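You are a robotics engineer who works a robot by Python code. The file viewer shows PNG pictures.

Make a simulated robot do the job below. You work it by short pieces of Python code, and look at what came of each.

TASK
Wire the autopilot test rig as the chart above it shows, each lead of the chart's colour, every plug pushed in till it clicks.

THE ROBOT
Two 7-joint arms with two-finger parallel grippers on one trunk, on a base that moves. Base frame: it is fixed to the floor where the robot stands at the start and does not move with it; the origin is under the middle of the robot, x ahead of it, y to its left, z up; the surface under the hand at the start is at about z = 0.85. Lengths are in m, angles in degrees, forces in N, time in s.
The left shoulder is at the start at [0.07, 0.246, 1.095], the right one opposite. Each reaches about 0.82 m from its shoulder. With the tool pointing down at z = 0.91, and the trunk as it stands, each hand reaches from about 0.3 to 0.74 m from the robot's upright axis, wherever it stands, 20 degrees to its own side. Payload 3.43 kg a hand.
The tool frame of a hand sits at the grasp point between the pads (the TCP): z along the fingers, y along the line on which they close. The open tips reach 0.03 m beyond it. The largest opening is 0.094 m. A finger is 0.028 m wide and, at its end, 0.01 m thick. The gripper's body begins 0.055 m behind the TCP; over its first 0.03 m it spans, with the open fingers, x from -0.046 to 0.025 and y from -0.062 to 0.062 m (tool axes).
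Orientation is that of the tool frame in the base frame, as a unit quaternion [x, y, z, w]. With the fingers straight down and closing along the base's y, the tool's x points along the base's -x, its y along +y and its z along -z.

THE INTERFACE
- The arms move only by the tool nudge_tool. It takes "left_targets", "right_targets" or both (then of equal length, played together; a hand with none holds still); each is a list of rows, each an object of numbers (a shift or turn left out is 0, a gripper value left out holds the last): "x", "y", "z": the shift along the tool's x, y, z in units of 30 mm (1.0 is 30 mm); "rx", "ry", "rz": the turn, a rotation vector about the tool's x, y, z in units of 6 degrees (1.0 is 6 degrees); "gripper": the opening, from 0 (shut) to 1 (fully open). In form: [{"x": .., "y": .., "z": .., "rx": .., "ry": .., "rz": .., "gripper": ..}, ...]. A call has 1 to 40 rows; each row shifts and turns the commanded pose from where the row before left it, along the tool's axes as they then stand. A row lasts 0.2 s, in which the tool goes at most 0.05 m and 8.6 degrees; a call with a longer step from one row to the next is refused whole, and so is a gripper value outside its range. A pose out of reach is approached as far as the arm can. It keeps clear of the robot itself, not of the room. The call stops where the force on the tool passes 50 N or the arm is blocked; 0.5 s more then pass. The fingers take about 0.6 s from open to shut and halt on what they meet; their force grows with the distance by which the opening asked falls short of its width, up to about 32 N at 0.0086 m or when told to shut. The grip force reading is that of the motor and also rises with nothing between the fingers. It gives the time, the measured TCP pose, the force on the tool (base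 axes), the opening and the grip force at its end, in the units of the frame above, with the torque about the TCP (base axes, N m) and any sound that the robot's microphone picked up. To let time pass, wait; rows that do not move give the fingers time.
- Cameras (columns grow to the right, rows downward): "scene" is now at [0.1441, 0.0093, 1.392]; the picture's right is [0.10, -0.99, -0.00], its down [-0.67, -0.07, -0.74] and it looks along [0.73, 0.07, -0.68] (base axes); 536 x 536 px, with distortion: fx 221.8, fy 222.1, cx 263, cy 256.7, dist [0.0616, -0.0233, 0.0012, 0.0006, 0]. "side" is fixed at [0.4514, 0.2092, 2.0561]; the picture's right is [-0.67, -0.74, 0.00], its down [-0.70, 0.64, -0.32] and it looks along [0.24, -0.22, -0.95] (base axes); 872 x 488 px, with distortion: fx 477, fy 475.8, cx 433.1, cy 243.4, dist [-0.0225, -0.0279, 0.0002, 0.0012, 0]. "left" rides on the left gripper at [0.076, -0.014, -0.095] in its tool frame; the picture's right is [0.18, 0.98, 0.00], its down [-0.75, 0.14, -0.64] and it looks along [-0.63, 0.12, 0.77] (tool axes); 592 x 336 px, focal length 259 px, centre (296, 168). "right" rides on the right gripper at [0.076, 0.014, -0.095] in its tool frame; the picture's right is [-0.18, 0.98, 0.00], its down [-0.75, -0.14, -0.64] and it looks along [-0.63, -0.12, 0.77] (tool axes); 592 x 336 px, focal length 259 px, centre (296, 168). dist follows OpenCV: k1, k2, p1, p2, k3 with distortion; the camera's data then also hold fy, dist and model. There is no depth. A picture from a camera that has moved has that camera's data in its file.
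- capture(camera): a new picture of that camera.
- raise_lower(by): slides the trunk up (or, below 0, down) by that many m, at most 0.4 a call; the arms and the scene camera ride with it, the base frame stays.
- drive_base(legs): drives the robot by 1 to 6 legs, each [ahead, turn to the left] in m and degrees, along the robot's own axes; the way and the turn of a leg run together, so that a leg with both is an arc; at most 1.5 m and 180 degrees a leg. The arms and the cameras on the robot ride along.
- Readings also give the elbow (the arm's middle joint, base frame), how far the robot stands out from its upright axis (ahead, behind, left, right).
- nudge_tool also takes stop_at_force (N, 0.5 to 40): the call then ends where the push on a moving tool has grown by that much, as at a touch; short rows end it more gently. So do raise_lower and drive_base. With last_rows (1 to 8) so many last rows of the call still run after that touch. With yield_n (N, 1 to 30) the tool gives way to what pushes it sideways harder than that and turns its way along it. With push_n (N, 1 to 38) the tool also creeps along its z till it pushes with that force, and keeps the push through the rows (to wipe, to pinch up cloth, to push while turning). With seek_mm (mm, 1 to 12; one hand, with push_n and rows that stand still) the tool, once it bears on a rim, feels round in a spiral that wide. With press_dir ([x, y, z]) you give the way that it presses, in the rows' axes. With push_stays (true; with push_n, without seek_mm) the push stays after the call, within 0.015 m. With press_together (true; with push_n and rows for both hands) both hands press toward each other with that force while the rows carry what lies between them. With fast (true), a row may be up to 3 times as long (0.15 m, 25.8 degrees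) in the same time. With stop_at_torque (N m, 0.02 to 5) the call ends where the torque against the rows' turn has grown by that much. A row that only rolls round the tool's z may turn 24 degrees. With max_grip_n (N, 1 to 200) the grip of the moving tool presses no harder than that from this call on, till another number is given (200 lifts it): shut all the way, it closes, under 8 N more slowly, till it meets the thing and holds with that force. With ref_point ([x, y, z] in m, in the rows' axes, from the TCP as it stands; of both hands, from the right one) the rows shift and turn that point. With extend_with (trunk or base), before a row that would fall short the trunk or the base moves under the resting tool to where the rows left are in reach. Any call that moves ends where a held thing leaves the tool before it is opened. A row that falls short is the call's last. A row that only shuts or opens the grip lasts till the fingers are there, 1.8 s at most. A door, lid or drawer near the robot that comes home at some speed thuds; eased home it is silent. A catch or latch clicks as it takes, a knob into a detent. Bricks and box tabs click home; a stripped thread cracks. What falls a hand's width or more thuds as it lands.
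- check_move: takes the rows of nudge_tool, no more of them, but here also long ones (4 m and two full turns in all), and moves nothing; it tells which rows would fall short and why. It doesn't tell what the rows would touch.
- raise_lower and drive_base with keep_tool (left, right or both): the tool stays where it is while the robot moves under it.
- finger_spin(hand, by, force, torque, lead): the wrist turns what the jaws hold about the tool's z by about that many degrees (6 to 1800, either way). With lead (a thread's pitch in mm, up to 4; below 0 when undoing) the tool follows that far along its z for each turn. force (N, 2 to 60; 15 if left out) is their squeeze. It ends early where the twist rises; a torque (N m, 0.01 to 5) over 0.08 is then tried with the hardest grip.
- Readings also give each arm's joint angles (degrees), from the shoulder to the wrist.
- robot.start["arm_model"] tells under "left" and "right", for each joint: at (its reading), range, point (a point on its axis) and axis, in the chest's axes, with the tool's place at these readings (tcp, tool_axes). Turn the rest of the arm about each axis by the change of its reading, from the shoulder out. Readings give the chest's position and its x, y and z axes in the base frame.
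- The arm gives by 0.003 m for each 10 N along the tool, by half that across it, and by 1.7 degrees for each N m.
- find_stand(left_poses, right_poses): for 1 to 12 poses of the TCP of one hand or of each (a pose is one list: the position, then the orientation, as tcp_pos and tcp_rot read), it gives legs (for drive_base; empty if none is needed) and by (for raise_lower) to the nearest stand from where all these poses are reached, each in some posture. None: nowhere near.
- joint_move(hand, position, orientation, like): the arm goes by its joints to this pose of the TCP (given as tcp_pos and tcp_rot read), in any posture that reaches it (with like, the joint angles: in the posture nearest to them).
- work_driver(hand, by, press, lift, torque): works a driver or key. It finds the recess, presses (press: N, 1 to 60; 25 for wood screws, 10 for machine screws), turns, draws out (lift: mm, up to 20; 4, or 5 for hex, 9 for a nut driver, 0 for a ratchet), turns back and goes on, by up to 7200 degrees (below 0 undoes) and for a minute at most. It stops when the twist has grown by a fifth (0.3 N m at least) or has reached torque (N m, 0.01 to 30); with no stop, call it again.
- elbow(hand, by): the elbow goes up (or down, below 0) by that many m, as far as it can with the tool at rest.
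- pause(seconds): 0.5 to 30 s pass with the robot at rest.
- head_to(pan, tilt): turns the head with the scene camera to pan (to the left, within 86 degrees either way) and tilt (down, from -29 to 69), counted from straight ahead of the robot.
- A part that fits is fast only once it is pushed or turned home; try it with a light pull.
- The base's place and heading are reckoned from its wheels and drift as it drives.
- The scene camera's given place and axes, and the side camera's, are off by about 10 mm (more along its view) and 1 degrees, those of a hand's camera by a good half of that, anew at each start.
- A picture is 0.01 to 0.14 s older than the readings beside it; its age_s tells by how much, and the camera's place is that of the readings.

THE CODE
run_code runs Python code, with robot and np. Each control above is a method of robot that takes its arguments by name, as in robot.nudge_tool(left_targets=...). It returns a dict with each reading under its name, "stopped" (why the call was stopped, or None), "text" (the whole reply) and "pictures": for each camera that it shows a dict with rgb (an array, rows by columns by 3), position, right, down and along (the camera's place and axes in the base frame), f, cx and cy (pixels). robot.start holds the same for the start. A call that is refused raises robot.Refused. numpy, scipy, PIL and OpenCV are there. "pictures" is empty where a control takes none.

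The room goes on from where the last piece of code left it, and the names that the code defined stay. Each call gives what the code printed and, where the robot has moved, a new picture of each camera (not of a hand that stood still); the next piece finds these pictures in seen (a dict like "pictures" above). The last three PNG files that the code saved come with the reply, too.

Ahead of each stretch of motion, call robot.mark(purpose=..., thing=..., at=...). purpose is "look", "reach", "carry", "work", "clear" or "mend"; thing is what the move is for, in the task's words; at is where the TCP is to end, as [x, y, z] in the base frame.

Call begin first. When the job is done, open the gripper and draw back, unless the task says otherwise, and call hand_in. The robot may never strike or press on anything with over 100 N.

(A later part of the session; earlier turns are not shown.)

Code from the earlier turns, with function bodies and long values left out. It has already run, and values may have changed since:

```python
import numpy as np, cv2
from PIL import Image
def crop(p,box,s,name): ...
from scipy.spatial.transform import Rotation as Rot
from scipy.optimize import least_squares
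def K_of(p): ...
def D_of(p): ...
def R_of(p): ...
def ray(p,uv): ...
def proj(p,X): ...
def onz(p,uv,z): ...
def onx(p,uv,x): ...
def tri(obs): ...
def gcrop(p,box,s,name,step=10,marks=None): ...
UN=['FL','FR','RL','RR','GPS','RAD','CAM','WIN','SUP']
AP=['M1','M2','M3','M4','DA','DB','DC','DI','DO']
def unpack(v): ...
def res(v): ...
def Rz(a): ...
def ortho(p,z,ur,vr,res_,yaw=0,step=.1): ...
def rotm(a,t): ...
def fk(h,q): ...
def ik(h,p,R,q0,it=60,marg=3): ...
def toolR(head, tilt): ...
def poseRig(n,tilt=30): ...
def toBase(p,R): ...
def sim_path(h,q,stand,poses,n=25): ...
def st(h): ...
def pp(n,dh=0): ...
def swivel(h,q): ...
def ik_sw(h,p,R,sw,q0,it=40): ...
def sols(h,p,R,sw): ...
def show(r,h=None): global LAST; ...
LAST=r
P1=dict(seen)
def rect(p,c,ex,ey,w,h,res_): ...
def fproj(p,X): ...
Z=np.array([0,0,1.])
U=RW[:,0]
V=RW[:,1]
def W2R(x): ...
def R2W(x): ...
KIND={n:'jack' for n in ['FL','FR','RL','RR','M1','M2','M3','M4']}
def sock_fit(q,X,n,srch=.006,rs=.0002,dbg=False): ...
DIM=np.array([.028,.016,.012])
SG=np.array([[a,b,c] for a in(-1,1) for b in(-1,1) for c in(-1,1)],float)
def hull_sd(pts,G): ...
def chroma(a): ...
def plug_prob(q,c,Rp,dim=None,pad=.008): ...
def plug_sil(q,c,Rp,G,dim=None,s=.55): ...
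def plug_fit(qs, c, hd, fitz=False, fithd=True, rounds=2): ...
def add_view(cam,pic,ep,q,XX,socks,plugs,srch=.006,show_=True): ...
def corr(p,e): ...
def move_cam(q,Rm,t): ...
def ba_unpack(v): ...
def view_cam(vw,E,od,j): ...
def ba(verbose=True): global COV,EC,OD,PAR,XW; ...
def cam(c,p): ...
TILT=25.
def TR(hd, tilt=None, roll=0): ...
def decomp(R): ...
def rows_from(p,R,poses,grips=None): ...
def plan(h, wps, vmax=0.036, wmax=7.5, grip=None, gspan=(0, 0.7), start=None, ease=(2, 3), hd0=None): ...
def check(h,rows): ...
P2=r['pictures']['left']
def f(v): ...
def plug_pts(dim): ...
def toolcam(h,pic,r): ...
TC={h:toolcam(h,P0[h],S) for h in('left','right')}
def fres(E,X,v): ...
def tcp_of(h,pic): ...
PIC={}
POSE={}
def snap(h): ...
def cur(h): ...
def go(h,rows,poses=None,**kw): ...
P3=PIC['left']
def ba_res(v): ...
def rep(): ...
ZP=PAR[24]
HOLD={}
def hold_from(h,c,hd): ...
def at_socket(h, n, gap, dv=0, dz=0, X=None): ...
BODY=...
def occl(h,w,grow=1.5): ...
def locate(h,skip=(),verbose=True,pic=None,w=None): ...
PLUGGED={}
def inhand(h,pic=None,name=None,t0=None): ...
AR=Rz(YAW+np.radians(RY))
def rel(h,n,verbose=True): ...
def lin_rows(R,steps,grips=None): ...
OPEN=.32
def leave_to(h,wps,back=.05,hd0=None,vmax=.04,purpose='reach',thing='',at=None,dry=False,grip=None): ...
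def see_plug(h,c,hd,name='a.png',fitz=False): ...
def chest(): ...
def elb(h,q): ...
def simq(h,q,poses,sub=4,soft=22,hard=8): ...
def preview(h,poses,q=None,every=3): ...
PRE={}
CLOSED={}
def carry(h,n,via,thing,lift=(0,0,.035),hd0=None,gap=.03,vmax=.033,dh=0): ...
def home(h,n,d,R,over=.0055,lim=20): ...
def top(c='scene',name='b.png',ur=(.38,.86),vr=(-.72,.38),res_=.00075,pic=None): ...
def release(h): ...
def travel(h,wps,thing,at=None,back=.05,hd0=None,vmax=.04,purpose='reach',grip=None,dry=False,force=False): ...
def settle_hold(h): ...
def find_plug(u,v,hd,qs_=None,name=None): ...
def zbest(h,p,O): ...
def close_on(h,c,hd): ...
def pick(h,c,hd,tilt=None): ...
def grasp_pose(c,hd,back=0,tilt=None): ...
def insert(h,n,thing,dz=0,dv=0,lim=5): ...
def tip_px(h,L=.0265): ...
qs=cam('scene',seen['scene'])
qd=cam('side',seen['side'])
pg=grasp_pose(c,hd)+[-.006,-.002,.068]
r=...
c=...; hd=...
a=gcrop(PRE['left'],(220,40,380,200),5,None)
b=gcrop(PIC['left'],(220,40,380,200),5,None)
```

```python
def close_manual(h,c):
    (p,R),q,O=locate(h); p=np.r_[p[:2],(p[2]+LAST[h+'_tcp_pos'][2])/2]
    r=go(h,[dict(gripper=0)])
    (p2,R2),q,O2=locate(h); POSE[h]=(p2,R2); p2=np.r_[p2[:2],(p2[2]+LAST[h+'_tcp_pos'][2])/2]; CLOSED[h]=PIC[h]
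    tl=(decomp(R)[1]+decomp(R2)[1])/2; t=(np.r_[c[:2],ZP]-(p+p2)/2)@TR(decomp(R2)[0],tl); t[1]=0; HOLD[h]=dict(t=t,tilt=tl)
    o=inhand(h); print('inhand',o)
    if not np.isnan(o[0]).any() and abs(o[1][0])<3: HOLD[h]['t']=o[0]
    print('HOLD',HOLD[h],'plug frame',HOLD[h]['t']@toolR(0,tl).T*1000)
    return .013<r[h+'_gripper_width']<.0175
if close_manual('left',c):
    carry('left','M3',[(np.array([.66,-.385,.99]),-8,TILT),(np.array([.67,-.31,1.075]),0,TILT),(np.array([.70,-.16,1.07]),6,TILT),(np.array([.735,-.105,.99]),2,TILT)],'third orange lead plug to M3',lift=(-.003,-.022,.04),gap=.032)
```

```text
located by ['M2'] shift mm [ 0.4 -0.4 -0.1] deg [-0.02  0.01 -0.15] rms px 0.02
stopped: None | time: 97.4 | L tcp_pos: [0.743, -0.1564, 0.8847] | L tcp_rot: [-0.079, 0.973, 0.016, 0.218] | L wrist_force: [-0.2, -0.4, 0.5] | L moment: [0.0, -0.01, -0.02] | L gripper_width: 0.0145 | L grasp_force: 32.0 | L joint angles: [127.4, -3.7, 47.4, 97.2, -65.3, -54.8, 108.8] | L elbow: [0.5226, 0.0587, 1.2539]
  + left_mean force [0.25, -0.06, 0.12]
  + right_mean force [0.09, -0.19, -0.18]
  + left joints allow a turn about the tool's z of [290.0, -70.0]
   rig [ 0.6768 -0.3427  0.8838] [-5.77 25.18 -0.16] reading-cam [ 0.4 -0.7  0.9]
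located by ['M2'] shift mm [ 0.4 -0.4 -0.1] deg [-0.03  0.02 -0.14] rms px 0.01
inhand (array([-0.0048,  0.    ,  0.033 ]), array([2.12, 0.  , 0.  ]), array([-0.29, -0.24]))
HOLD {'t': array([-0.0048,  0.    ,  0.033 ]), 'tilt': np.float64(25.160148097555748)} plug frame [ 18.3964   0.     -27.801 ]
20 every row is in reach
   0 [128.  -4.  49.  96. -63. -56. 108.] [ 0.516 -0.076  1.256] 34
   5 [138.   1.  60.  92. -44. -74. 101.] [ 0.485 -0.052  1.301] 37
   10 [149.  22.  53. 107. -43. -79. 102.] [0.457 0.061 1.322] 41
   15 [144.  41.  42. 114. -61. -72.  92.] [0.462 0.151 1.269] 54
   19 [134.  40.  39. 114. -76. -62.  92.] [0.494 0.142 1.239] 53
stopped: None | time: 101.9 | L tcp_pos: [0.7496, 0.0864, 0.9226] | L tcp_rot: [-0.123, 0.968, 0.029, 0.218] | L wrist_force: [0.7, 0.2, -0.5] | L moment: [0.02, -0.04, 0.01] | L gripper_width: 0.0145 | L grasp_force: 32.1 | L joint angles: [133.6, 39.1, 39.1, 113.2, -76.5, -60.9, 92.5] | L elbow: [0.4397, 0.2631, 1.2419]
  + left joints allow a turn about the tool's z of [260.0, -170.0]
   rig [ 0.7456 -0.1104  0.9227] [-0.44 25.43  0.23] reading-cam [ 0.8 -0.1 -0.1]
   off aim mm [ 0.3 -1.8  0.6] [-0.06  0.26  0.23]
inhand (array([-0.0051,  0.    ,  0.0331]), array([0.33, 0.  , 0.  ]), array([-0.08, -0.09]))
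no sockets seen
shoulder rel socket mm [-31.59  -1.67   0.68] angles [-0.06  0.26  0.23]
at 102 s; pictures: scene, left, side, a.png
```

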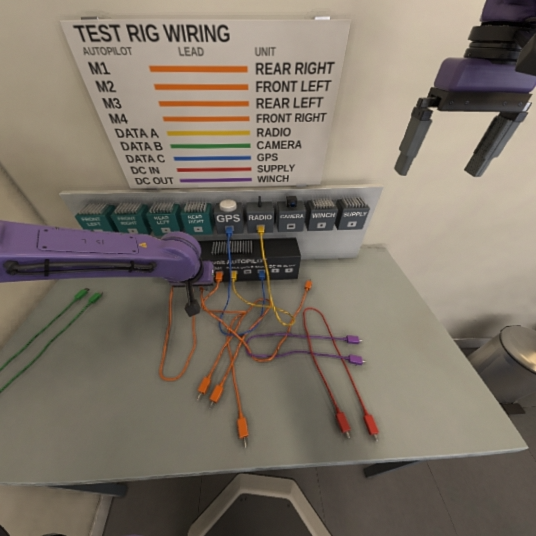

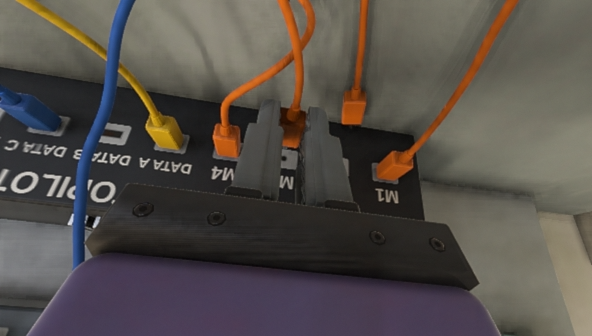

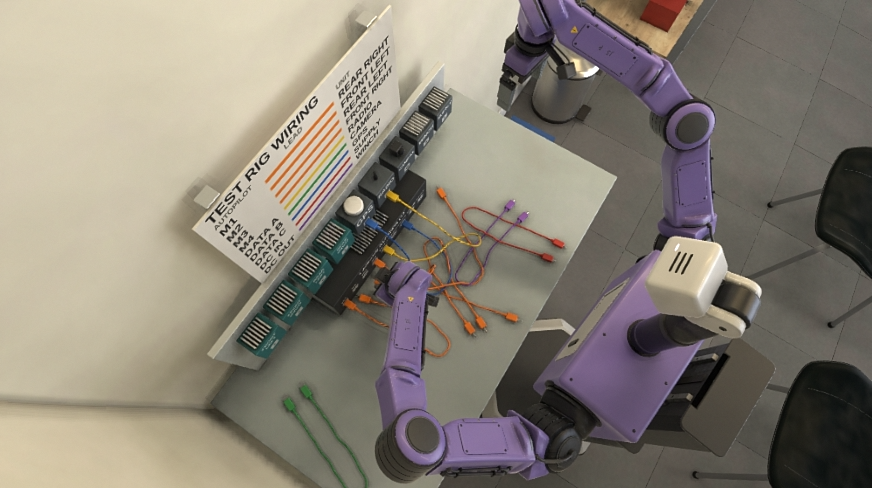

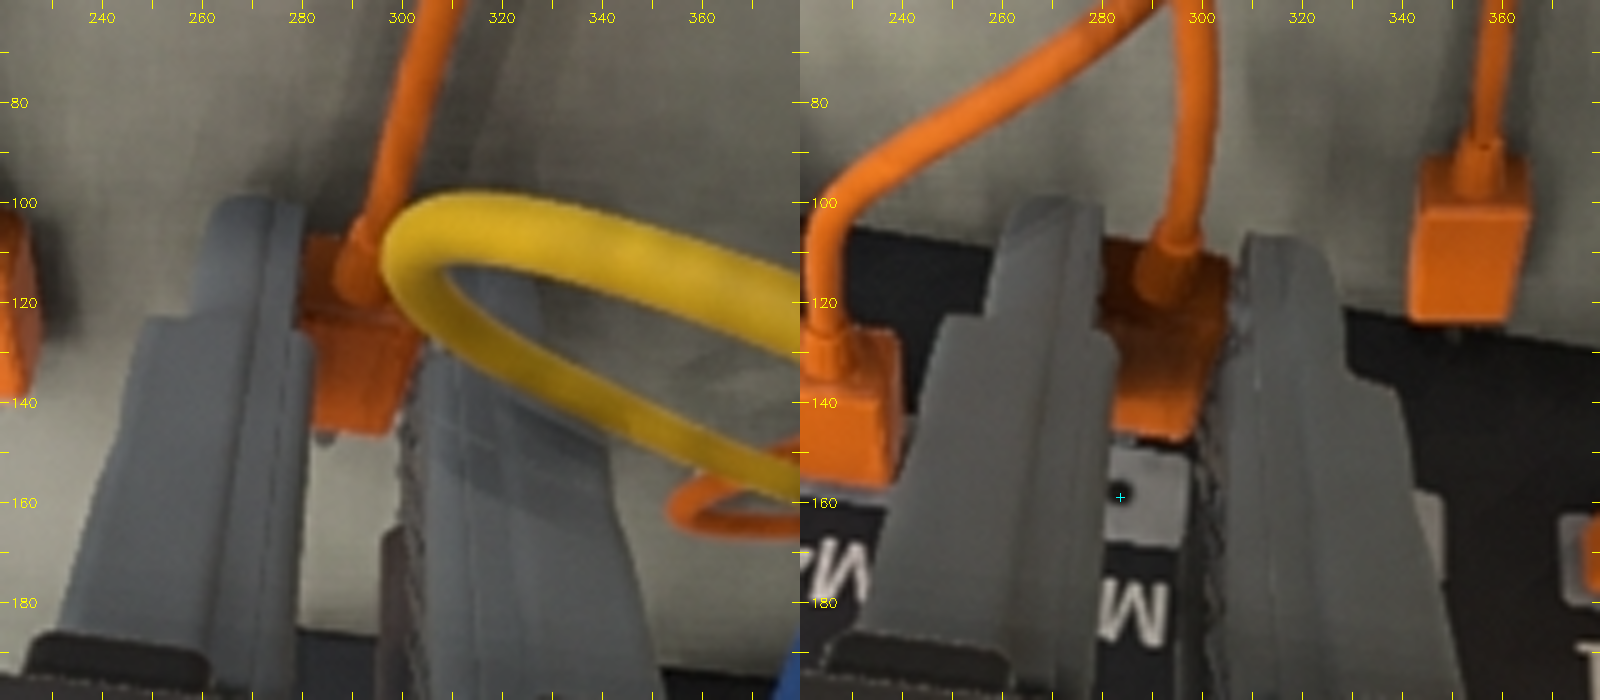

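```python
from scipy.special import erf
from scipy.ndimage import binary_dilation
def sock_fit2(q,n,m,X=None):
    X=XW[n] if X is None else X; A=AR
    uv=fproj(q,X+np.array([a*A[:,1]+b*Z for a in(-.0145,.0145) for b in(-.012,.0115)]))
    x0,y0=np.maximum(np.floor(uv.min(0)).astype(int),0); x1,y1=np.minimum(np.ceil(uv.max(0)).astype(int)+1,[592,336])
    if x1-x0<6 or y1-y0<6: return None
    gx,gy=np.meshgrid(np.arange(x0,x1),np.arange(y0,y1)); G=np.c_[gx.ravel(),gy.ravel()]; G=G[hull_sd(uv,G.astype(float))<0]; n0=len(G)
    G=G[~m[G[:,1],G[:,0]]]
    if n0<150 or len(G)<.3*n0: return None
    Rq=np.array([q['right'],q['down'],q['along']]).T
    D=np.c_[(G[:,0]-q['cx'])/q['f'],(G[:,1]-q['cy'])/q['f'],np.ones(len(G))]@Rq.T
    Pp=q['position']+D*(((X-q['position'])@A[:,0])/(D@A[:,0]))[:,None]; a=(Pp-X)@A[:,1]*1000; b=(Pp-X)[:,2]*1000
    g=q['rgb'][G[:,1],G[:,0]].astype(float).min(1)
    e=fproj(q,[X,X+A[:,1]*.001,X+Z*.001]); sa=.75/np.linalg.norm(e[1]-e[0]); sb=.75/np.linalg.norm(e[2]-e[0]); k=KIND[n]
    S_=lambda d,s:.5*(1+erf(d/s/1.414))
    def model(v):
        aa=a-v[0]; bb=b-v[1]; pl=S_(11.6-abs(aa),sa)*S_(9.1-abs(bb),sb)
        ho=S_(7.1-abs(aa),sa)*S_(2.7-abs(bb),sb) if k=='flat' else S_((2.15 if k=='jack' else 3.3)-np.hypot(aa,bb),(sa+sb)/2)
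        M=np.c_[np.ones(len(g)),pl,ho,pl*aa/10,pl*bb/10]; co=np.linalg.lstsq(M,g,rcond=None)[0]; return M@co-g,co,ho
    best=min(((np.sum(model((i,j))[0]**2),i,j) for i in(-2,-1,0,1,2) for j in(-2,-1,0,1,2)))
    s=least_squares(lambda v:model(v)[0],np.array(best[1:],float),loss='soft_l1',f_scale=6); r_,co,ho=model(s.x)
    sc=np.sqrt(max(0,1-np.var(r_)/np.var(g)))
    if ho.sum()<6 or co[1]<15 or co[2]>-.4*co[1]: sc=0
    return fproj(q,X+(A[:,1]*s.x[0]+Z*s.x[1])*.001)[0],sc,s.x
def fullmask(h,pic,w,hold):
    m=occl(h,w,1.2); ch=chroma(cv2.GaussianBlur(pic['rgb'],(3,3),0)); rgb=pic['rgb'].astype(int)
    col=(np.linalg.norm(ch-1/3,axis=2)>.11)&(rgb.max(2)>45)&~((rgb[...,1]>rgb[...,0]*1.25)&(abs(rgb[...,1]-rgb[...,2])<.16*rgb[...,1]))
    m|=binary_dilation(col,iterations=2)
    if hold:
        H=HOLD[h]; q=corr(TC[h],EC[h]); Rp=toolR(0,H['tilt']).T
        pts=np.vstack([SG*(DIM/2+.001),np.array([[.029,y,z] for y in(-.007,.007) for z in(-.002,.002)])])
        mm=np.zeros(m.shape,np.uint8); cv2.fillConvexPoly(mm,cv2.convexHull(np.round(fproj(q,H['t']+pts@Rp.T)).astype(np.int32)),1); m|=mm>0
    return m
def locate(h,skip=(),verbose=True,pic=None,w=None):
    pic=pic or PIC[h]; q=cam(h,pic); w=LAST[h+'_gripper_width'] if w is None else w; m=fullmask(h,pic,w,w<.02 and h in HOLD); O=[]; raw=[]
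    for n in UN+AP:
        if n in PLUGGED or ((XW[n]-q['position'])@q['along'])<.05 or ((XW[n]-q['position'])@U)<.03: continue
        o=sock_fit2(q,n,m)
        if o is not None and o[1]>.93 and abs(o[2]).max()<3.5: O.append((n,o[0],o[1])); raw.append((n,round(o[1],2),o[2].round(1).tolist()))
    p,R=tcp_of(h,pic)
    if not O: print('no sockets seen'); return (p,R),q,O
    Xs=np.array([XW[o[0]] for o in O]); us=np.array([o[1] for o in O])
    pr=(np.array(LAST[h+'_tcp_pos'])+V*.0008-p)/2 if pic is PIC[h] else np.zeros(3)
    def mk(v):
        Rm=Rot.from_rotvec(v[3:]).as_matrix(); return move_cam(q,Rm,p+v[:3]-Rm@p),Rm
    s=least_squares(lambda v:np.r_[((fproj(mk(v)[0],Xs)-us)/.2).ravel(),(v[:3]-pr)/.0006,v[3:]/.002],np.zeros(6),x_scale=.001,loss='soft_l1')
    q2,Rm=mk(s.x)
    if verbose: print('located by',raw,'shift mm',(W2R(s.x[:3])*1000).round(1),'rms px',np.sqrt(np.mean((fproj(q2,Xs)-us)**2)).round(2))
    return (p+s.x[:3],Rm@R),q2,O
settle_hold('left'); rel('left','M3'); print(tip_px('left'))
m=fullmask('left',PIC['left'],.0145,True); im=PIC['left']['rgb'].copy(); im[m]=im[m]//3+np.array([0,60,0],np.uint8); gcrop(im,(0,60,480,230),3,'a.png')
gcrop(PIC['left'],(265,130,310,175),20,'b.png',marks=[tip_px('left'),fproj(locate('left')[1],XW['M3'])[0]])
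```

```text
located by [('DB', np.float64(0.95), [-1.6, -1.0])] shift mm [0.9 0.9 0.4] rms px 0.03
shoulder rel socket mm [-30.51  -0.8    1.09] angles [-0.01  0.29  0.21]
[284.2378 148.243 ]
located by [('DB', np.float64(0.95), [-1.6, -1.0])] shift mm [0.9 0.9 0.4] rms px 0.03
at 102 s; pictures: a.png, b.png
```

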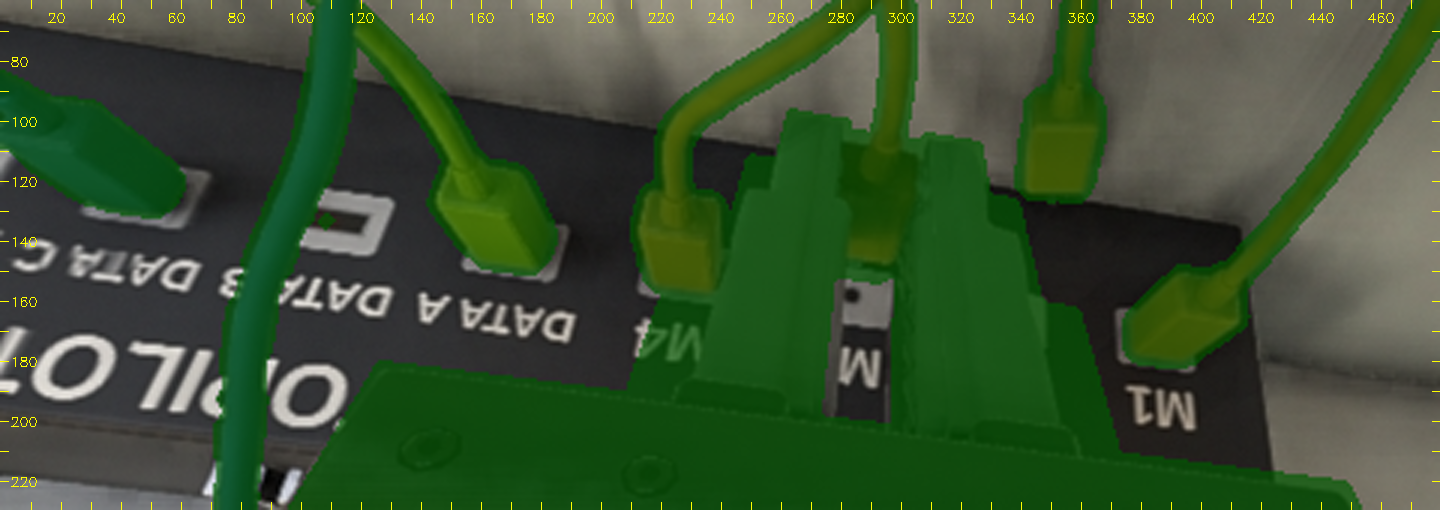

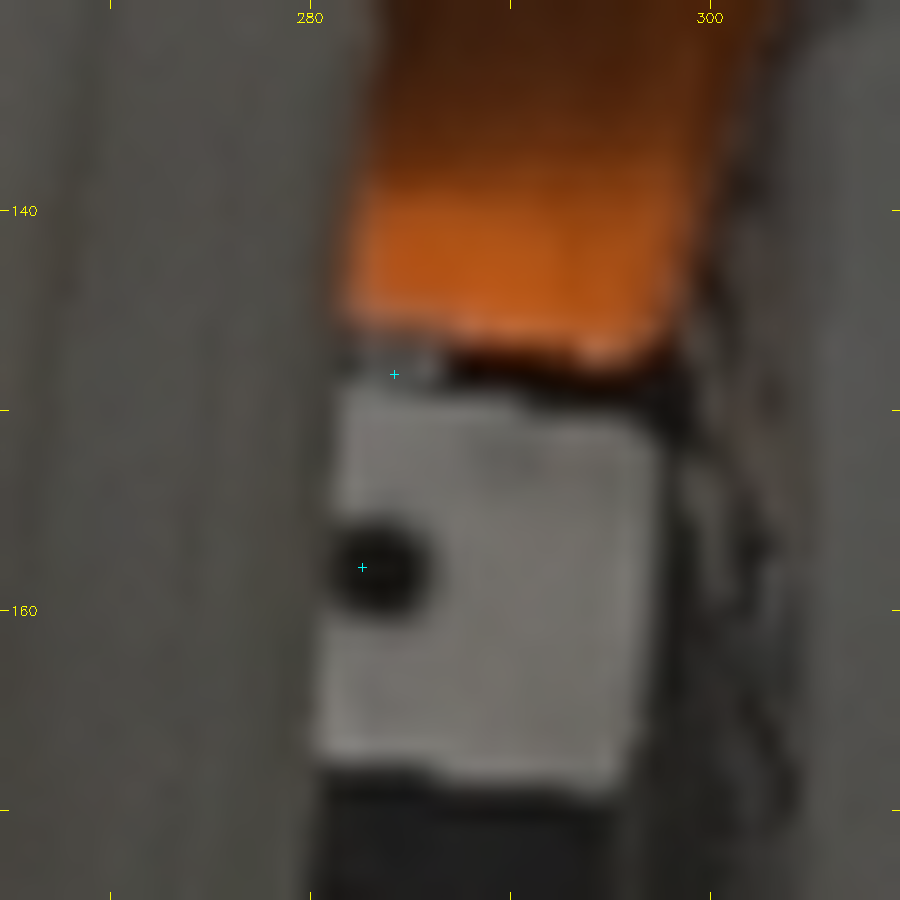

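```python
def occl(h,w,grow=1.5):
    q=corr(TC[h],EC[h]); m=np.zeros((336,592),np.uint8); cv2.fillPoly(m,[BODY[h].astype(np.int32)],1); near=-1 if h=='left' else 1
    for sg in(-1,1):
        i=-.0009 if sg==near else -.0002
        for xs,ys,zs in[((-.014,.014),(.0003,.011),(0,.0302)),((-.015,.0152),(i,.0155),(-.02,.0085)),((-.015,.0152),(i,.021),(-.055,-.02))]:
            uv=fproj(q,np.array([[x,sg*(w/2+y),z] for x in xs for y in ys for z in zs]))
            cv2.fillConvexPoly(m,cv2.convexHull(np.round(uv*8).astype(np.int32)),1,shift=3)
    return cv2.distanceTransform(1-m,cv2.DIST_L2,3)<=grow
m=fullmask('left',PIC['left'],.0145,True); print(sock_fit2(cam('left',PIC['left']),'M3',m))
(p,R),q,O=locate('left'); px=fproj(q,XW['M3'])[0]; print(px); rel('left','M3')
```

```text
(array([282.838 , 157.4055]), np.float64(0.9443711476877679), array([-0.7134, -1.3199]))
located by [('M3', np.float64(0.94), [-0.7, -1.3]), ('DB', np.float64(0.95), [-1.6, -1.0])] shift mm [1.2 0.8 0.6] rms px 0.07
[282.8083 157.5267]
located by [('M3', np.float64(0.94), [-0.7, -1.3]), ('DB', np.float64(0.95), [-1.6, -1.0])] shift mm [1.2 0.8 0.6] rms px 0.07
shoulder rel socket mm [-30.25  -0.87   1.27] angles [-0.05  0.3   0.3 ]
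at 102 s; pictures: none, as the robot has not moved
```

```python
def sock_free(q,n):
    X=XW[n]; A=AR
    uv=fproj(q,X+np.array([a*A[:,1]+b*Z for a in(-.0145,.0145) for b in(-.012,.0115)]))
    x0,y0=np.floor(uv.min(0)).astype(int); x1,y1=np.ceil(uv.max(0)).astype(int)+1
    gx,gy=np.meshgrid(np.arange(x0,x1),np.arange(y0,y1)); G=np.c_[gx.ravel(),gy.ravel()]; G=G[hull_sd(uv,G.astype(float))<0]
    Rq=np.array([q['right'],q['down'],q['along']]).T
    D=np.c_[(G[:,0]-q['cx'])/q['f'],(G[:,1]-q['cy'])/q['f'],np.ones(len(G))]@Rq.T
    Pp=q['position']+D*(((X-q['position'])@A[:,0])/(D@A[:,0]))[:,None]; a=(Pp-X)@A[:,1]*1000; b=(Pp-X)[:,2]*1000
    g=q['rgb'][G[:,1],G[:,0]].astype(float).min(1); e=fproj(q,[X,X+A[:,1]*.001,X+Z*.001]); k=KIND[n]
    S_=lambda d,s:.5*(1+erf(d/s/1.414))
    def model(v):
        sa=v[8]/np.linalg.norm(e[1]-e[0]); sb=v[8]/np.linalg.norm(e[2]-e[0])
        pl=S_(v[4]-abs(a-v[0]),sa)*S_(v[5]-abs(b-v[1]),sb); aa=a-v[0]-v[2]; bb=b-v[1]-v[3]
        ho=S_(v[6]-abs(aa),sa)*S_(v[7]-abs(bb),sb) if k=='flat' else S_(v[6]-np.hypot(aa,bb),(sa+sb)/2)
        M=np.c_[np.ones(len(g)),pl,ho]; co=np.linalg.lstsq(M,g,rcond=None)[0]; return np.r_[M@co-g,(v[7]-2.7)*.01]
    s=least_squares(model,[0,0,0,0,11.5,9,7 if k=='flat' else 2.5,2.7,.75]); return s.x.round(2)
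for n in['DI','DC','DB','M4']: print(n,sock_free(cam('left',P2),n))
print('DC',sock_free(cam('left',P3),'DC'))
for n in['GPS','RAD','RR','WIN']: print(n,sock_free(cam('left',P1['left']),n))
```

```text
DI [-0.16 -0.43 -0.03 -0.1  11.03  8.27  3.34  2.7   0.71]
DC [-0.24 -0.42  0.08 -0.09 11.06  8.31  6.78  2.87  0.65]
DB [-0.25 -0.41  0.16 -0.08 11.1   8.35  6.76  2.85  0.59]
M4 [-0.18 -0.4   0.3  -0.08 11.21  8.38  2.17  2.7   0.58]
DC [ 0.54  1.07  0.05  0.01 10.98  8.18  6.69  2.89  0.75]
GPS [ 0.69  1.03  0.12 -0.5  11.19  8.32  6.92  2.68  0.48]
RAD [ 0.86  0.95 -0.03 -0.22 11.2   8.43  6.99  2.69  0.51]
RR [ 0.57  0.78  0.21 -0.25 11.22  8.63  2.31  2.7   0.59]
WIN [ 1.35  1.24 -0.27 -0.53 11.33  8.27  3.38  2.7   0.68]
at 102 s; pictures: none, as the robot has not moved
```

```python
import inspect
def sock_fit2(q,n,m,X=None):
    X=XW[n] if X is None else X; A=AR
    uv=fproj(q,X+np.array([a*A[:,1]+b*Z for a in(-.0145,.0145) for b in(-.012,.0115)]))
    x0,y0=np.maximum(np.floor(uv.min(0)).astype(int),0); x1,y1=np.minimum(np.ceil(uv.max(0)).astype(int)+1,[592,336])
    if x1-x0<6 or y1-y0<6: return None
    gx,gy=np.meshgrid(np.arange(x0,x1),np.arange(y0,y1)); G=np.c_[gx.ravel(),gy.ravel()]; G=G[hull_sd(uv,G.astype(float))<0]; n0=len(G)
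    G=G[~m[G[:,1],G[:,0]]]
    if n0<150 or len(G)<.22*n0: return None
    Rq=np.array([q['right'],q['down'],q['along']]).T
    D=np.c_[(G[:,0]-q['cx'])/q['f'],(G[:,1]-q['cy'])/q['f'],np.ones(len(G))]@Rq.T
    Pp=q['position']+D*(((X-q['position'])@A[:,0])/(D@A[:,0]))[:,None]; a=(Pp-X)@A[:,1]*1000; b=(Pp-X)[:,2]*1000
    g=q['rgb'][G[:,1],G[:,0]].astype(float).min(1); bl=.65 if q['rgb'] is not PIC.get('right',{}).get('rgb') else 1.0
    e=fproj(q,[X,X+A[:,1]*.001,X+Z*.001]); sa=bl/np.linalg.norm(e[1]-e[0]); sb=bl/np.linalg.norm(e[2]-e[0]); k=KIND[n]
    S_=lambda d,s:.5*(1+erf(d/s/1.414))
    def model(v):
        aa=a-v[0]; bb=b-v[1]; pl=S_(11.05-abs(aa),sa)*S_(8.27-abs(bb),sb)
        ho=S_(6.77-abs(aa),sa)*S_(2.85-abs(bb),sb) if k=='flat' else S_((2.17 if k=='jack' else 3.33)-np.hypot(aa,bb),(sa+sb)/2)
        M=np.c_[np.ones(len(g)),pl,ho,pl*aa/10,pl*bb/10]; co=np.linalg.lstsq(M,g,rcond=None)[0]; return M@co-g,co,ho
    best=min(((np.sum(model((i,j))[0]**2),i,j) for i in(-2,-1,0,1,2) for j in(-2,-1,0,1,2)))
    s=least_squares(lambda v:model(v)[0],np.array(best[1:],float),loss='soft_l1',f_scale=6); r_,co,ho=model(s.x)
    sc=float(np.sqrt(max(0,1-np.var(r_)/np.var(g))))
    if ho.sum()<6 or co[1]<15 or co[2]>-.4*co[1]: sc=0
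    return fproj(q,X+(A[:,1]*s.x[0]+Z*s.x[1])*.001)[0],sc,s.x
(p,R),q,O=locate('left'); px=fproj(q,XW['M3'])[0]; print(px); rel('left','M3')
if np.linalg.norm(px-[283.6,158.1])<.6: ok=insert('left','M3','third orange lead plug into M3',dz=-.0001)
```

```text
located by [('M3', 0.96, [-0.3, -0.8]), ('DB', 0.99, [-1.0, -1.0])] shift mm [0.9 0.4 0.3] rms px 0.03
[283.2514 158.0689]
located by [('M3', 0.96, [-0.3, -0.8]), ('DB', 0.99, [-1.0, -1.0])] shift mm [0.9 0.4 0.3] rms px 0.03
shoulder rel socket mm [-30.53  -1.31   1.01] angles [-0.02  0.28  0.19]
stopped: stopped in row 9 (left hand): the force on the tool changed by as much as was asked; the commanded pose now lies on the row's line, as far along as the tool got | time: 104.4 | L tcp_pos: [0.7719, 0.0952, 0.9227] | L tcp_rot: [-0.123, 0.968, 0.024, 0.218] | L wrist_force: [3.7, -1.3, 1.4] | L moment: [-0.01, -0.14, -0.09] | L gripper_width: 0.0145 | L grasp_force: 31.6 | L joint angles: [130.8, 38.6, 40.5, 107.7, -74.7, -60.1, 87.6] | L elbow: [0.4503, 0.2604, 1.2341]
  + left joints allow a turn about the tool's z of [260.0, -170.0]
  + stopped in row 9 (left hand) the force on the tool changed by as much as was asked; the commanded pose now lies on the row's line, as far along as the tool got
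   rig [ 0.7709 -0.106   0.921 ] [-0.65 25.32 -0.41] reading-cam [-0.7 -1.8  1.7]
located by [('DB', 0.99, [2.0, -1.4])] shift mm [-0.6 -1.5  1.6] rms px 0.03
shoulder rel socket mm [-6.73  1.06  0.6 ] angles [-0.28  0.17 -0.46]
inhand (array([-0.0047,  0.    ,  0.0329]), array([-0.27,  0.  ,  0.  ]), array([0.03, 0.02]))
stopped: None | time: 106.6 | L tcp_pos: [0.7799, 0.0968, 0.9232] | L tcp_rot: [-0.124, 0.97, 0.023, 0.21] | L wrist_force: [-10.8, -3.3, 0.3] | L moment: [-0.11, 0.24, 0.0] | L gripper_width: 0.0145 | L grasp_force: 31.8 | L joint angles: [129.7, 37.7, 41.0, 105.1, -72.4, -60.3, 85.3] | L elbow: [0.4547, 0.2577, 1.2306]
  + left joints allow a turn about the tool's z of [260.0, -170.0]
   rig [ 0.7769 -0.1082  0.9232] [-0.46 24.37 -0.41] reading-cam [ 1.5 -0.1 -0. ]
located by [('M2', 0.99, [0.4, 0.3]), ('DB', 0.99, [0.1, 0.3])] shift mm [ 0.3 -0.2 -0.4] rms px 0.02
shoulder rel socket mm [-0.36  0.18  0.45] angles [-0.11 -0.8  -0.41]
inhand (array([-0.0047,  0.    ,  0.0329]), array([-0.3,  0. , -0. ]), array([0.03, 0.04]))
no click
at 107 s; pictures: scene, left, side, a.png
```

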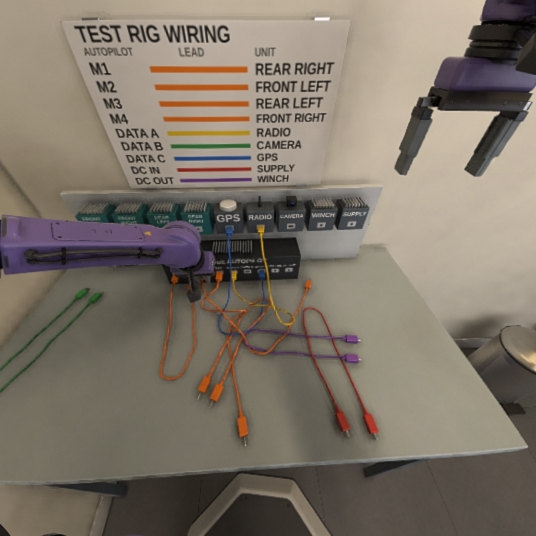

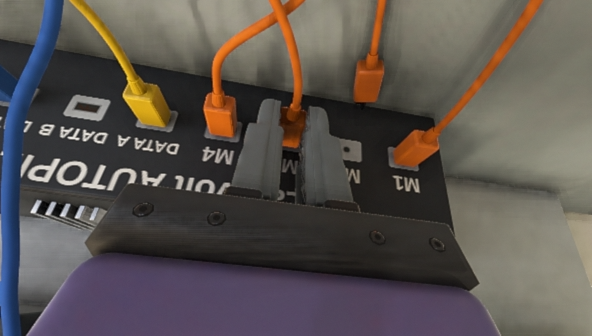

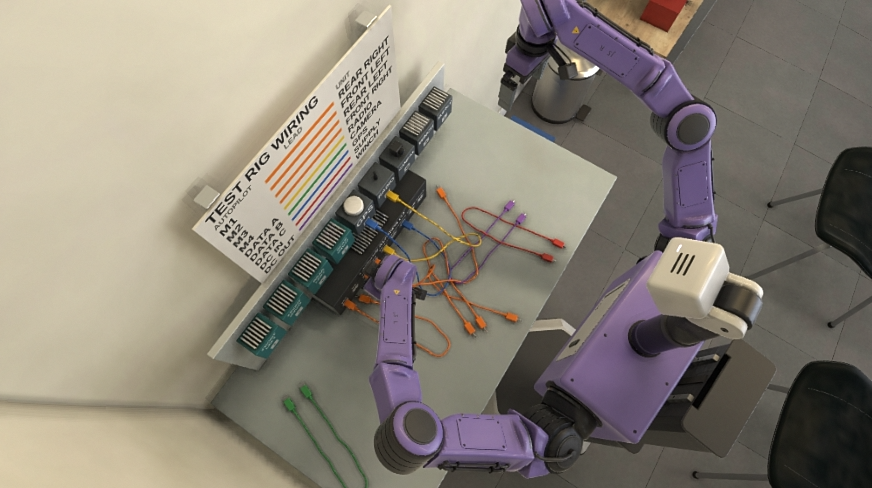

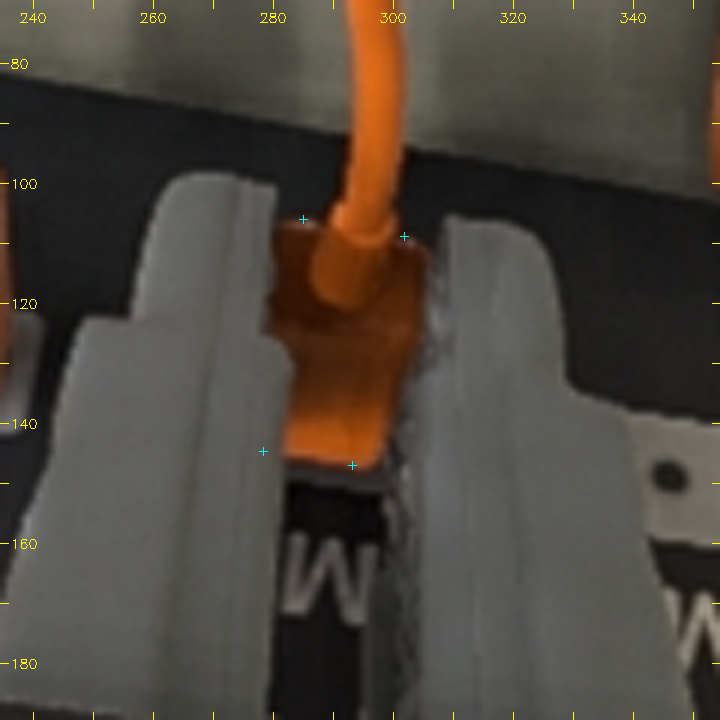

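```python
d,p,R=rel('left','M3')
r=go('left',lin_rows(R,[[.001,0,0]]*4),stop_at_force=14); d,p,R=rel('left','M3'); print(inhand('left',name='a.png'))
```

```text
located by [('M2', 0.99, [0.4, 0.3]), ('DB', 0.99, [0.1, 0.3])] shift mm [ 0.3 -0.2 -0.4] rms px 0.02
shoulder rel socket mm [-0.36  0.18  0.45] angles [-0.11 -0.8  -0.41]
stopped: None | time: 107.7 | L tcp_pos: [0.7809, 0.0969, 0.922] | L tcp_rot: [-0.124, 0.97, 0.024, 0.21] | L wrist_force: [-15.6, -5.5, 2.8] | L moment: [-0.09, 0.22, -0.01] | L gripper_width: 0.0145 | L grasp_force: 31.9 | L joint angles: [129.2, 37.4, 41.0, 104.3, -72.0, -60.2, 84.7] | L elbow: [0.4579, 0.255, 1.2306]
  + left joints allow a turn about the tool's z of [260.0, -170.0]
  + heard snap
   rig [ 0.7786 -0.1092  0.9225] [-0.58 24.37 -0.34] reading-cam [ 0.8  0.7 -0.5]
located by [('M2', 0.99, [-0.7, -0.2]), ('DB', 0.99, [-0.9, -0.3])] shift mm [0.2 0.7 0.1] rms px 0.03
shoulder rel socket mm [1.23 0.24 0.28] angles [-0.19 -0.79 -0.39]
(array([-0.0048,  0.    ,  0.033 ]), array([-0.23,  0.  , -0.  ]), array([-0.03, -0.02]))
at 108 s; pictures: scene, side, a.png
```

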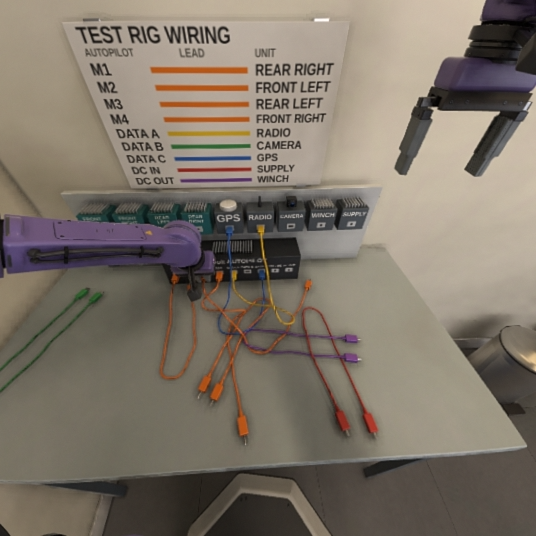

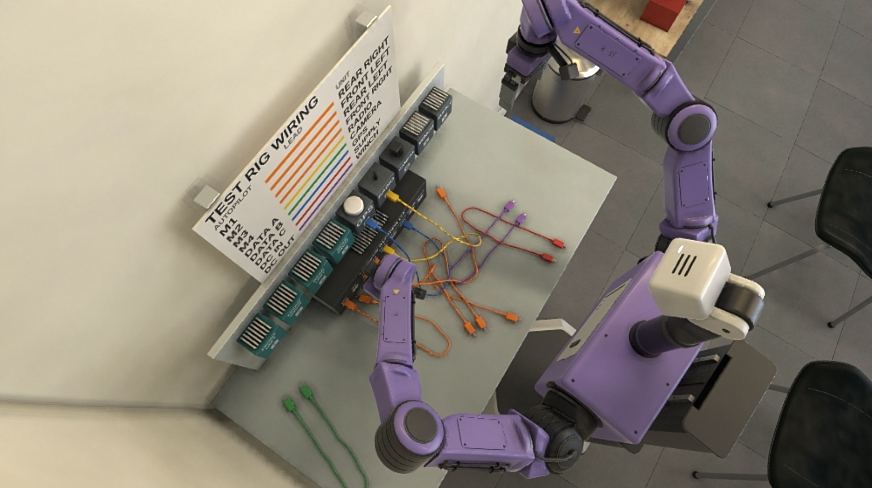

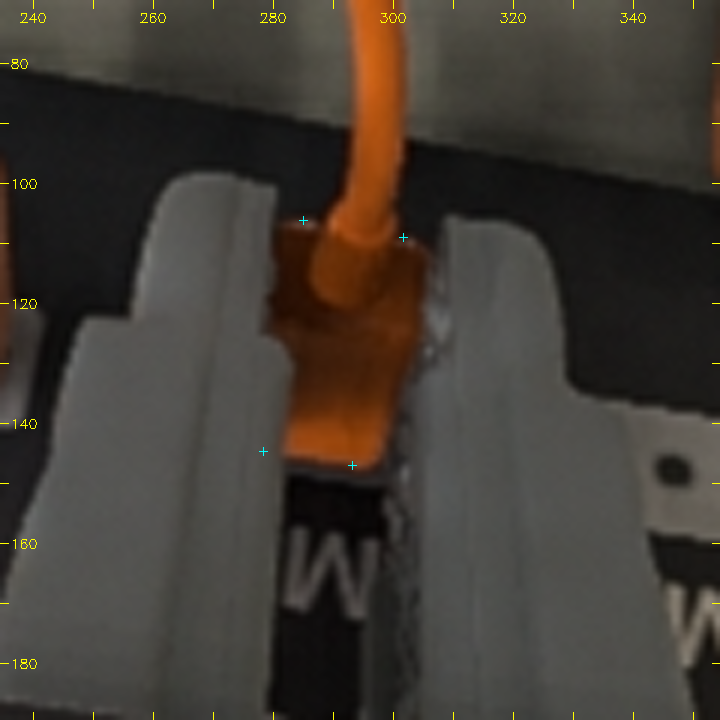

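```python
PLUGGED['M3']=True
def home(h,n,d,R,over=.0055,lim=22):
    L=over+.0015-d[0]; k=int(np.ceil(L/.0017))
    r=go(h,lin_rows(R,[[L/k,0,0]]*k),stop_at_force=lim); d,p,R=rel(h,n); print('inhand',inhand(h,name='a.png'))
    ok='snap' in str(r.get('heard','')) or 'click' in str(r.get('heard',''))
    if ok: PLUGGED[n]=True
    print('CLICKED' if ok else 'no click'); return ok
def release(h,g=None,back=.003):
    p,R=cur(h); robot.mark(purpose='clear',thing='plug in its socket',at=list(p-.05*R[:,2]))
    r=robot.nudge_tool(**{h+'_targets':[dict(gripper=OPEN if g is None else g,**lin_rows(R,[[-back,0,0]])[0])]}); show(r,h); snap(h)
(p,R),q,O=locate('left'); c,hd=find_plug(.783,-.062,3,[q])
release('left',.275)
pg=grasp_pose(c,hd,.06,28)
r=travel('left',[(pg,hd,28)],'first orange lead, second plug',at=R2W(grasp_pose(c,hd,0,28)),back=.035,vmax=.025)
if r: c,hd=see_plug('left',c,hd)
```

```text
located by [('M2', 0.99, [-0.7, -0.2]), ('DB', 0.99, [-0.9, -0.3])] shift mm [0.2 0.7 0.1] rms px 0.03
plug [ 0.7833 -0.0615  0.8564] 15.0 0.069
stopped: None | time: 108.9 | L tcp_pos: [0.7848, 0.0998, 0.9192] | L tcp_rot: [-0.122, 0.969, 0.029, 0.214] | L wrist_force: [0.4, 0.4, -0.2] | L moment: [0.01, 0.01, -0.03] | L gripper_width: 0.0258 | L grasp_force: 0.0 | L joint angles: [129.3, 37.2, 40.6, 104.2, -73.0, -59.9, 84.9] | L elbow: [0.4582, 0.2552, 1.2324]
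  + left joints allow a turn about the tool's z of [260.0, -170.0]
6 every row is in reach
   0 [130.  38.  41. 105. -72. -61.  84.] [0.504 0.131 1.235] 53
   5 [140.  39.  34. 116. -76. -66. 109.] [0.476 0.143 1.261] 49
stopped: None | time: 110.5 | L tcp_pos: [0.7334, 0.118, 0.937] | L tcp_rot: [-0.251, 0.937, 0.06, 0.236] | L wrist_force: [0.1, -0.4, -0.3] | L moment: [0.01, 0.01, 0.0] | L gripper_width: 0.0258 | L grasp_force: 0.0 | L joint angles: [140.7, 38.9, 33.3, 116.9, -76.4, -65.1, 109.8] | L elbow: [0.4216, 0.2599, 1.2607]
  + left joints allow a turn about the tool's z of [280.0, -140.0]
   rig [ 0.7389 -0.0744  0.9384] [15.01 28.11 -0.39] reading-cam [ 0.1 -1.5 -1.4]
   off aim mm [-0.9 -1.2  0.7] [ 0.04  0.11 -0.39]
located by [('M2', 0.98, [-0.4, 0.7]), ('DB', 0.99, [-0.5, 0.6])] shift mm [ 0.1  0.3 -0.7] rms px 0.02
plug [ 0.7842 -0.0613  0.8564] 14.3 err 0.082 moved mm [0.9 0.1 0. ]
at 111 s; pictures: scene, right, left, side, a.png
```

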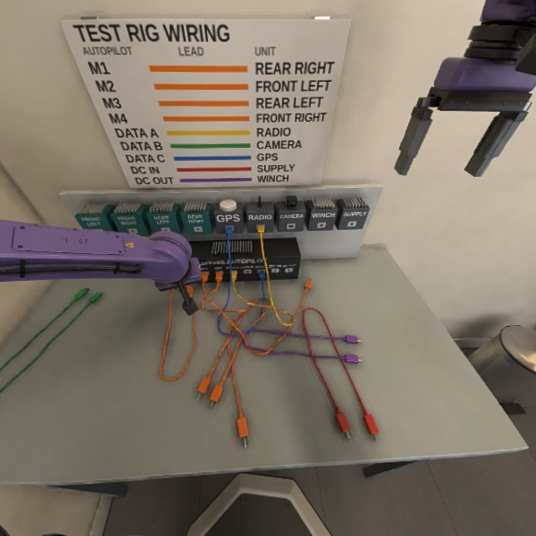

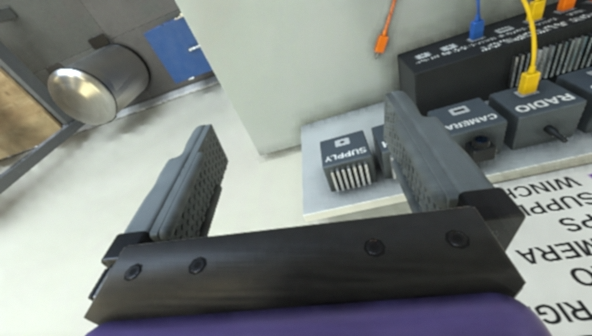

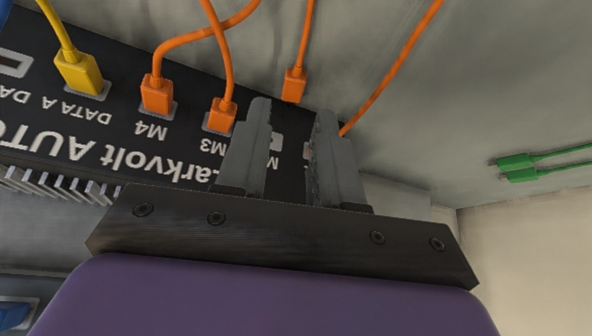

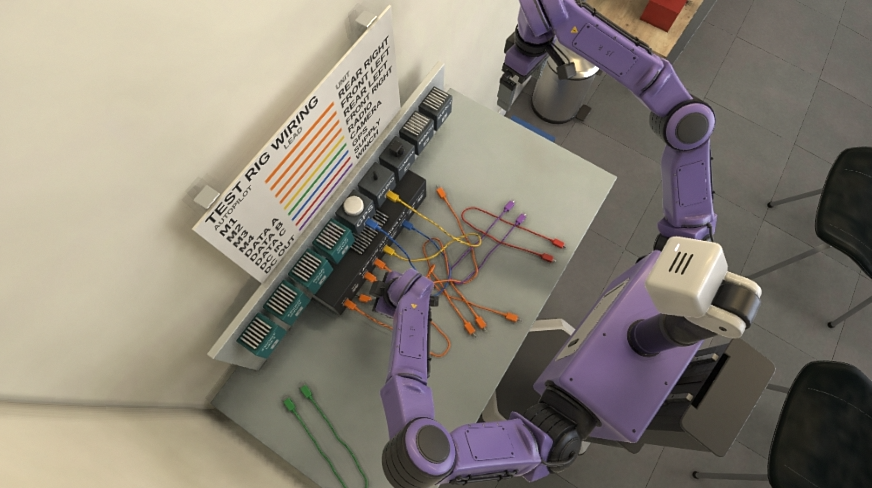

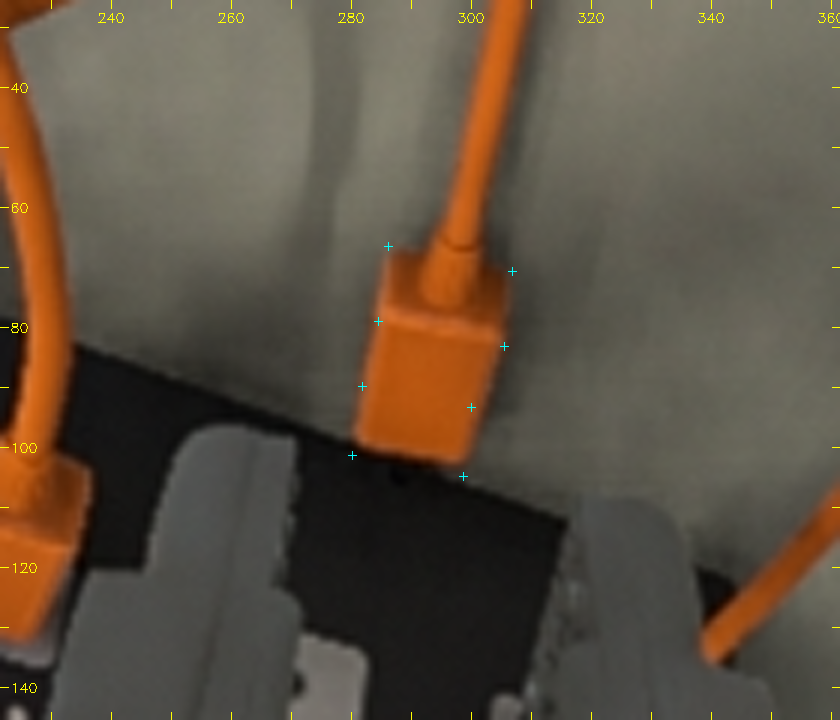

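```python
if pick('left',c,hd,tilt=28): carry('left','RR',[(np.array([.742,-.09,1.02]),5,28)],'M1 lead plug to REAR RIGHT',lift=(-.022,-.006,.04),gap=.032)
```

```text
stopped: None | time: 112.1 | L tcp_pos: [0.759, 0.1337, 0.8846] | L tcp_rot: [-0.248, 0.938, 0.06, 0.234] | L wrist_force: [0.5, 0.5, -0.2] | L moment: [-0.04, 0.01, -0.02] | L gripper_width: 0.0258 | L grasp_force: 0.0 | L joint angles: [131.1, 36.9, 32.5, 110.1, -84.0, -58.8, 108.7] | L elbow: [0.4546, 0.2586, 1.2343]
  + left joints allow a turn about the tool's z of [280.0, -60.0]
   rig [ 0.7681 -0.0657  0.8843] [14.45 27.94 -0.39] reading-cam [-0.4 -1.6  0.3]
   off aim mm [ 0.3 -0.2 -0.4] [ 0.13 -0.06 -0.39]
located by [('M2', 0.96, [1.0, -0.3])] shift mm [-0.1 -1.   0.3] rms px 0.02
fingertips in plug frame mm [-2.1 -1.4  1.7] turn 0.3 err 0.11 force [0.5, 0.5, -0.2]
stopped: None | time: 112.7 | L tcp_pos: [0.7586, 0.1337, 0.8839] | L tcp_rot: [-0.247, 0.938, 0.064, 0.235] | L wrist_force: [0.3, 1.1, 1.2] | L moment: [-0.02, -0.01, -0.01] | L gripper_width: 0.015 | L grasp_force: 32.4 | L joint angles: [131.2, 36.5, 32.4, 110.2, -84.0, -59.2, 109.0] | L elbow: [0.4565, 0.256, 1.2362]
  + left_mean force [-0.22, -0.07, 0.89]
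  + right_mean force [0.5, 0.06, -0.03]
  + left joints allow a turn about the tool's z of [280.0, -60.0]
   rig [ 0.767  -0.067   0.8849] [14.44 28.04  0.26] reading-cam [ 0.4 -0.2 -1. ]
no sockets seen
inhand (array([-0.    ,  0.    ,  0.0318]), array([-1.8,  0. , -0. ]), array([0.06, 0.11]))
HOLD {'t': array([-0.    ,  0.    ,  0.0318]), 'tilt': np.float64(27.992235109585685)} plug frame [ 14.9658   0.     -28.0976]
9 every row is in reach
   0 [133.  37.  32. 112. -83. -60. 109.] [0.499 0.132 1.242] 48
   5 [147.  42.  41. 113. -62. -72.  90.] [0.452 0.155 1.276] 54
   8 [143.  38.  45. 101. -56. -73.  80.] [0.469 0.136 1.275] 54
stopped: None | time: 115.0 | L tcp_pos: [0.7877, 0.0969, 1.0605] | L tcp_rot: [-0.125, 0.963, 0.03, 0.237] | L wrist_force: [0.8, 1.2, -0.6] | L moment: [0.0, -0.02, -0.03] | L gripper_width: 0.015 | L grasp_force: 31.8 | L joint angles: [142.0, 38.1, 46.2, 100.5, -55.8, -74.1, 79.6] | L elbow: [0.4193, 0.2544, 1.2728]
  + left joints allow a turn about the tool's z of [260.0, -160.0]
   rig [ 0.7867 -0.1091  1.0606] [-0.28 27.78 -0.2 ] reading-cam [-0.8 -1.2 -0.1]
   off aim mm [ 3.  -0.2  1.8] [ 0.11 -0.21 -0.2 ]
inhand (array([0.0004, 0.    , 0.0316]), array([-0.48,  0.  , -0.  ]), array([0.06, 0.07]))
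located by [('FL', 0.99, [0.7, -0.0]), ('FR', 0.99, [0.5, -0.0]), ('RL', 0.99, [0.3, -0.0]), ('RR', 0.97, [0.3, -0.1]), ('M2', 0.99, [0.4, 0.2])] shift mm [-0.1 -0.3  0.2] rms px 0.04
shoulder rel socket mm [-29.28  -0.6    1.87] angles [ 0.03 -0.23 -0.26]
at 115 s; pictures: scene, left, side, a.png
```

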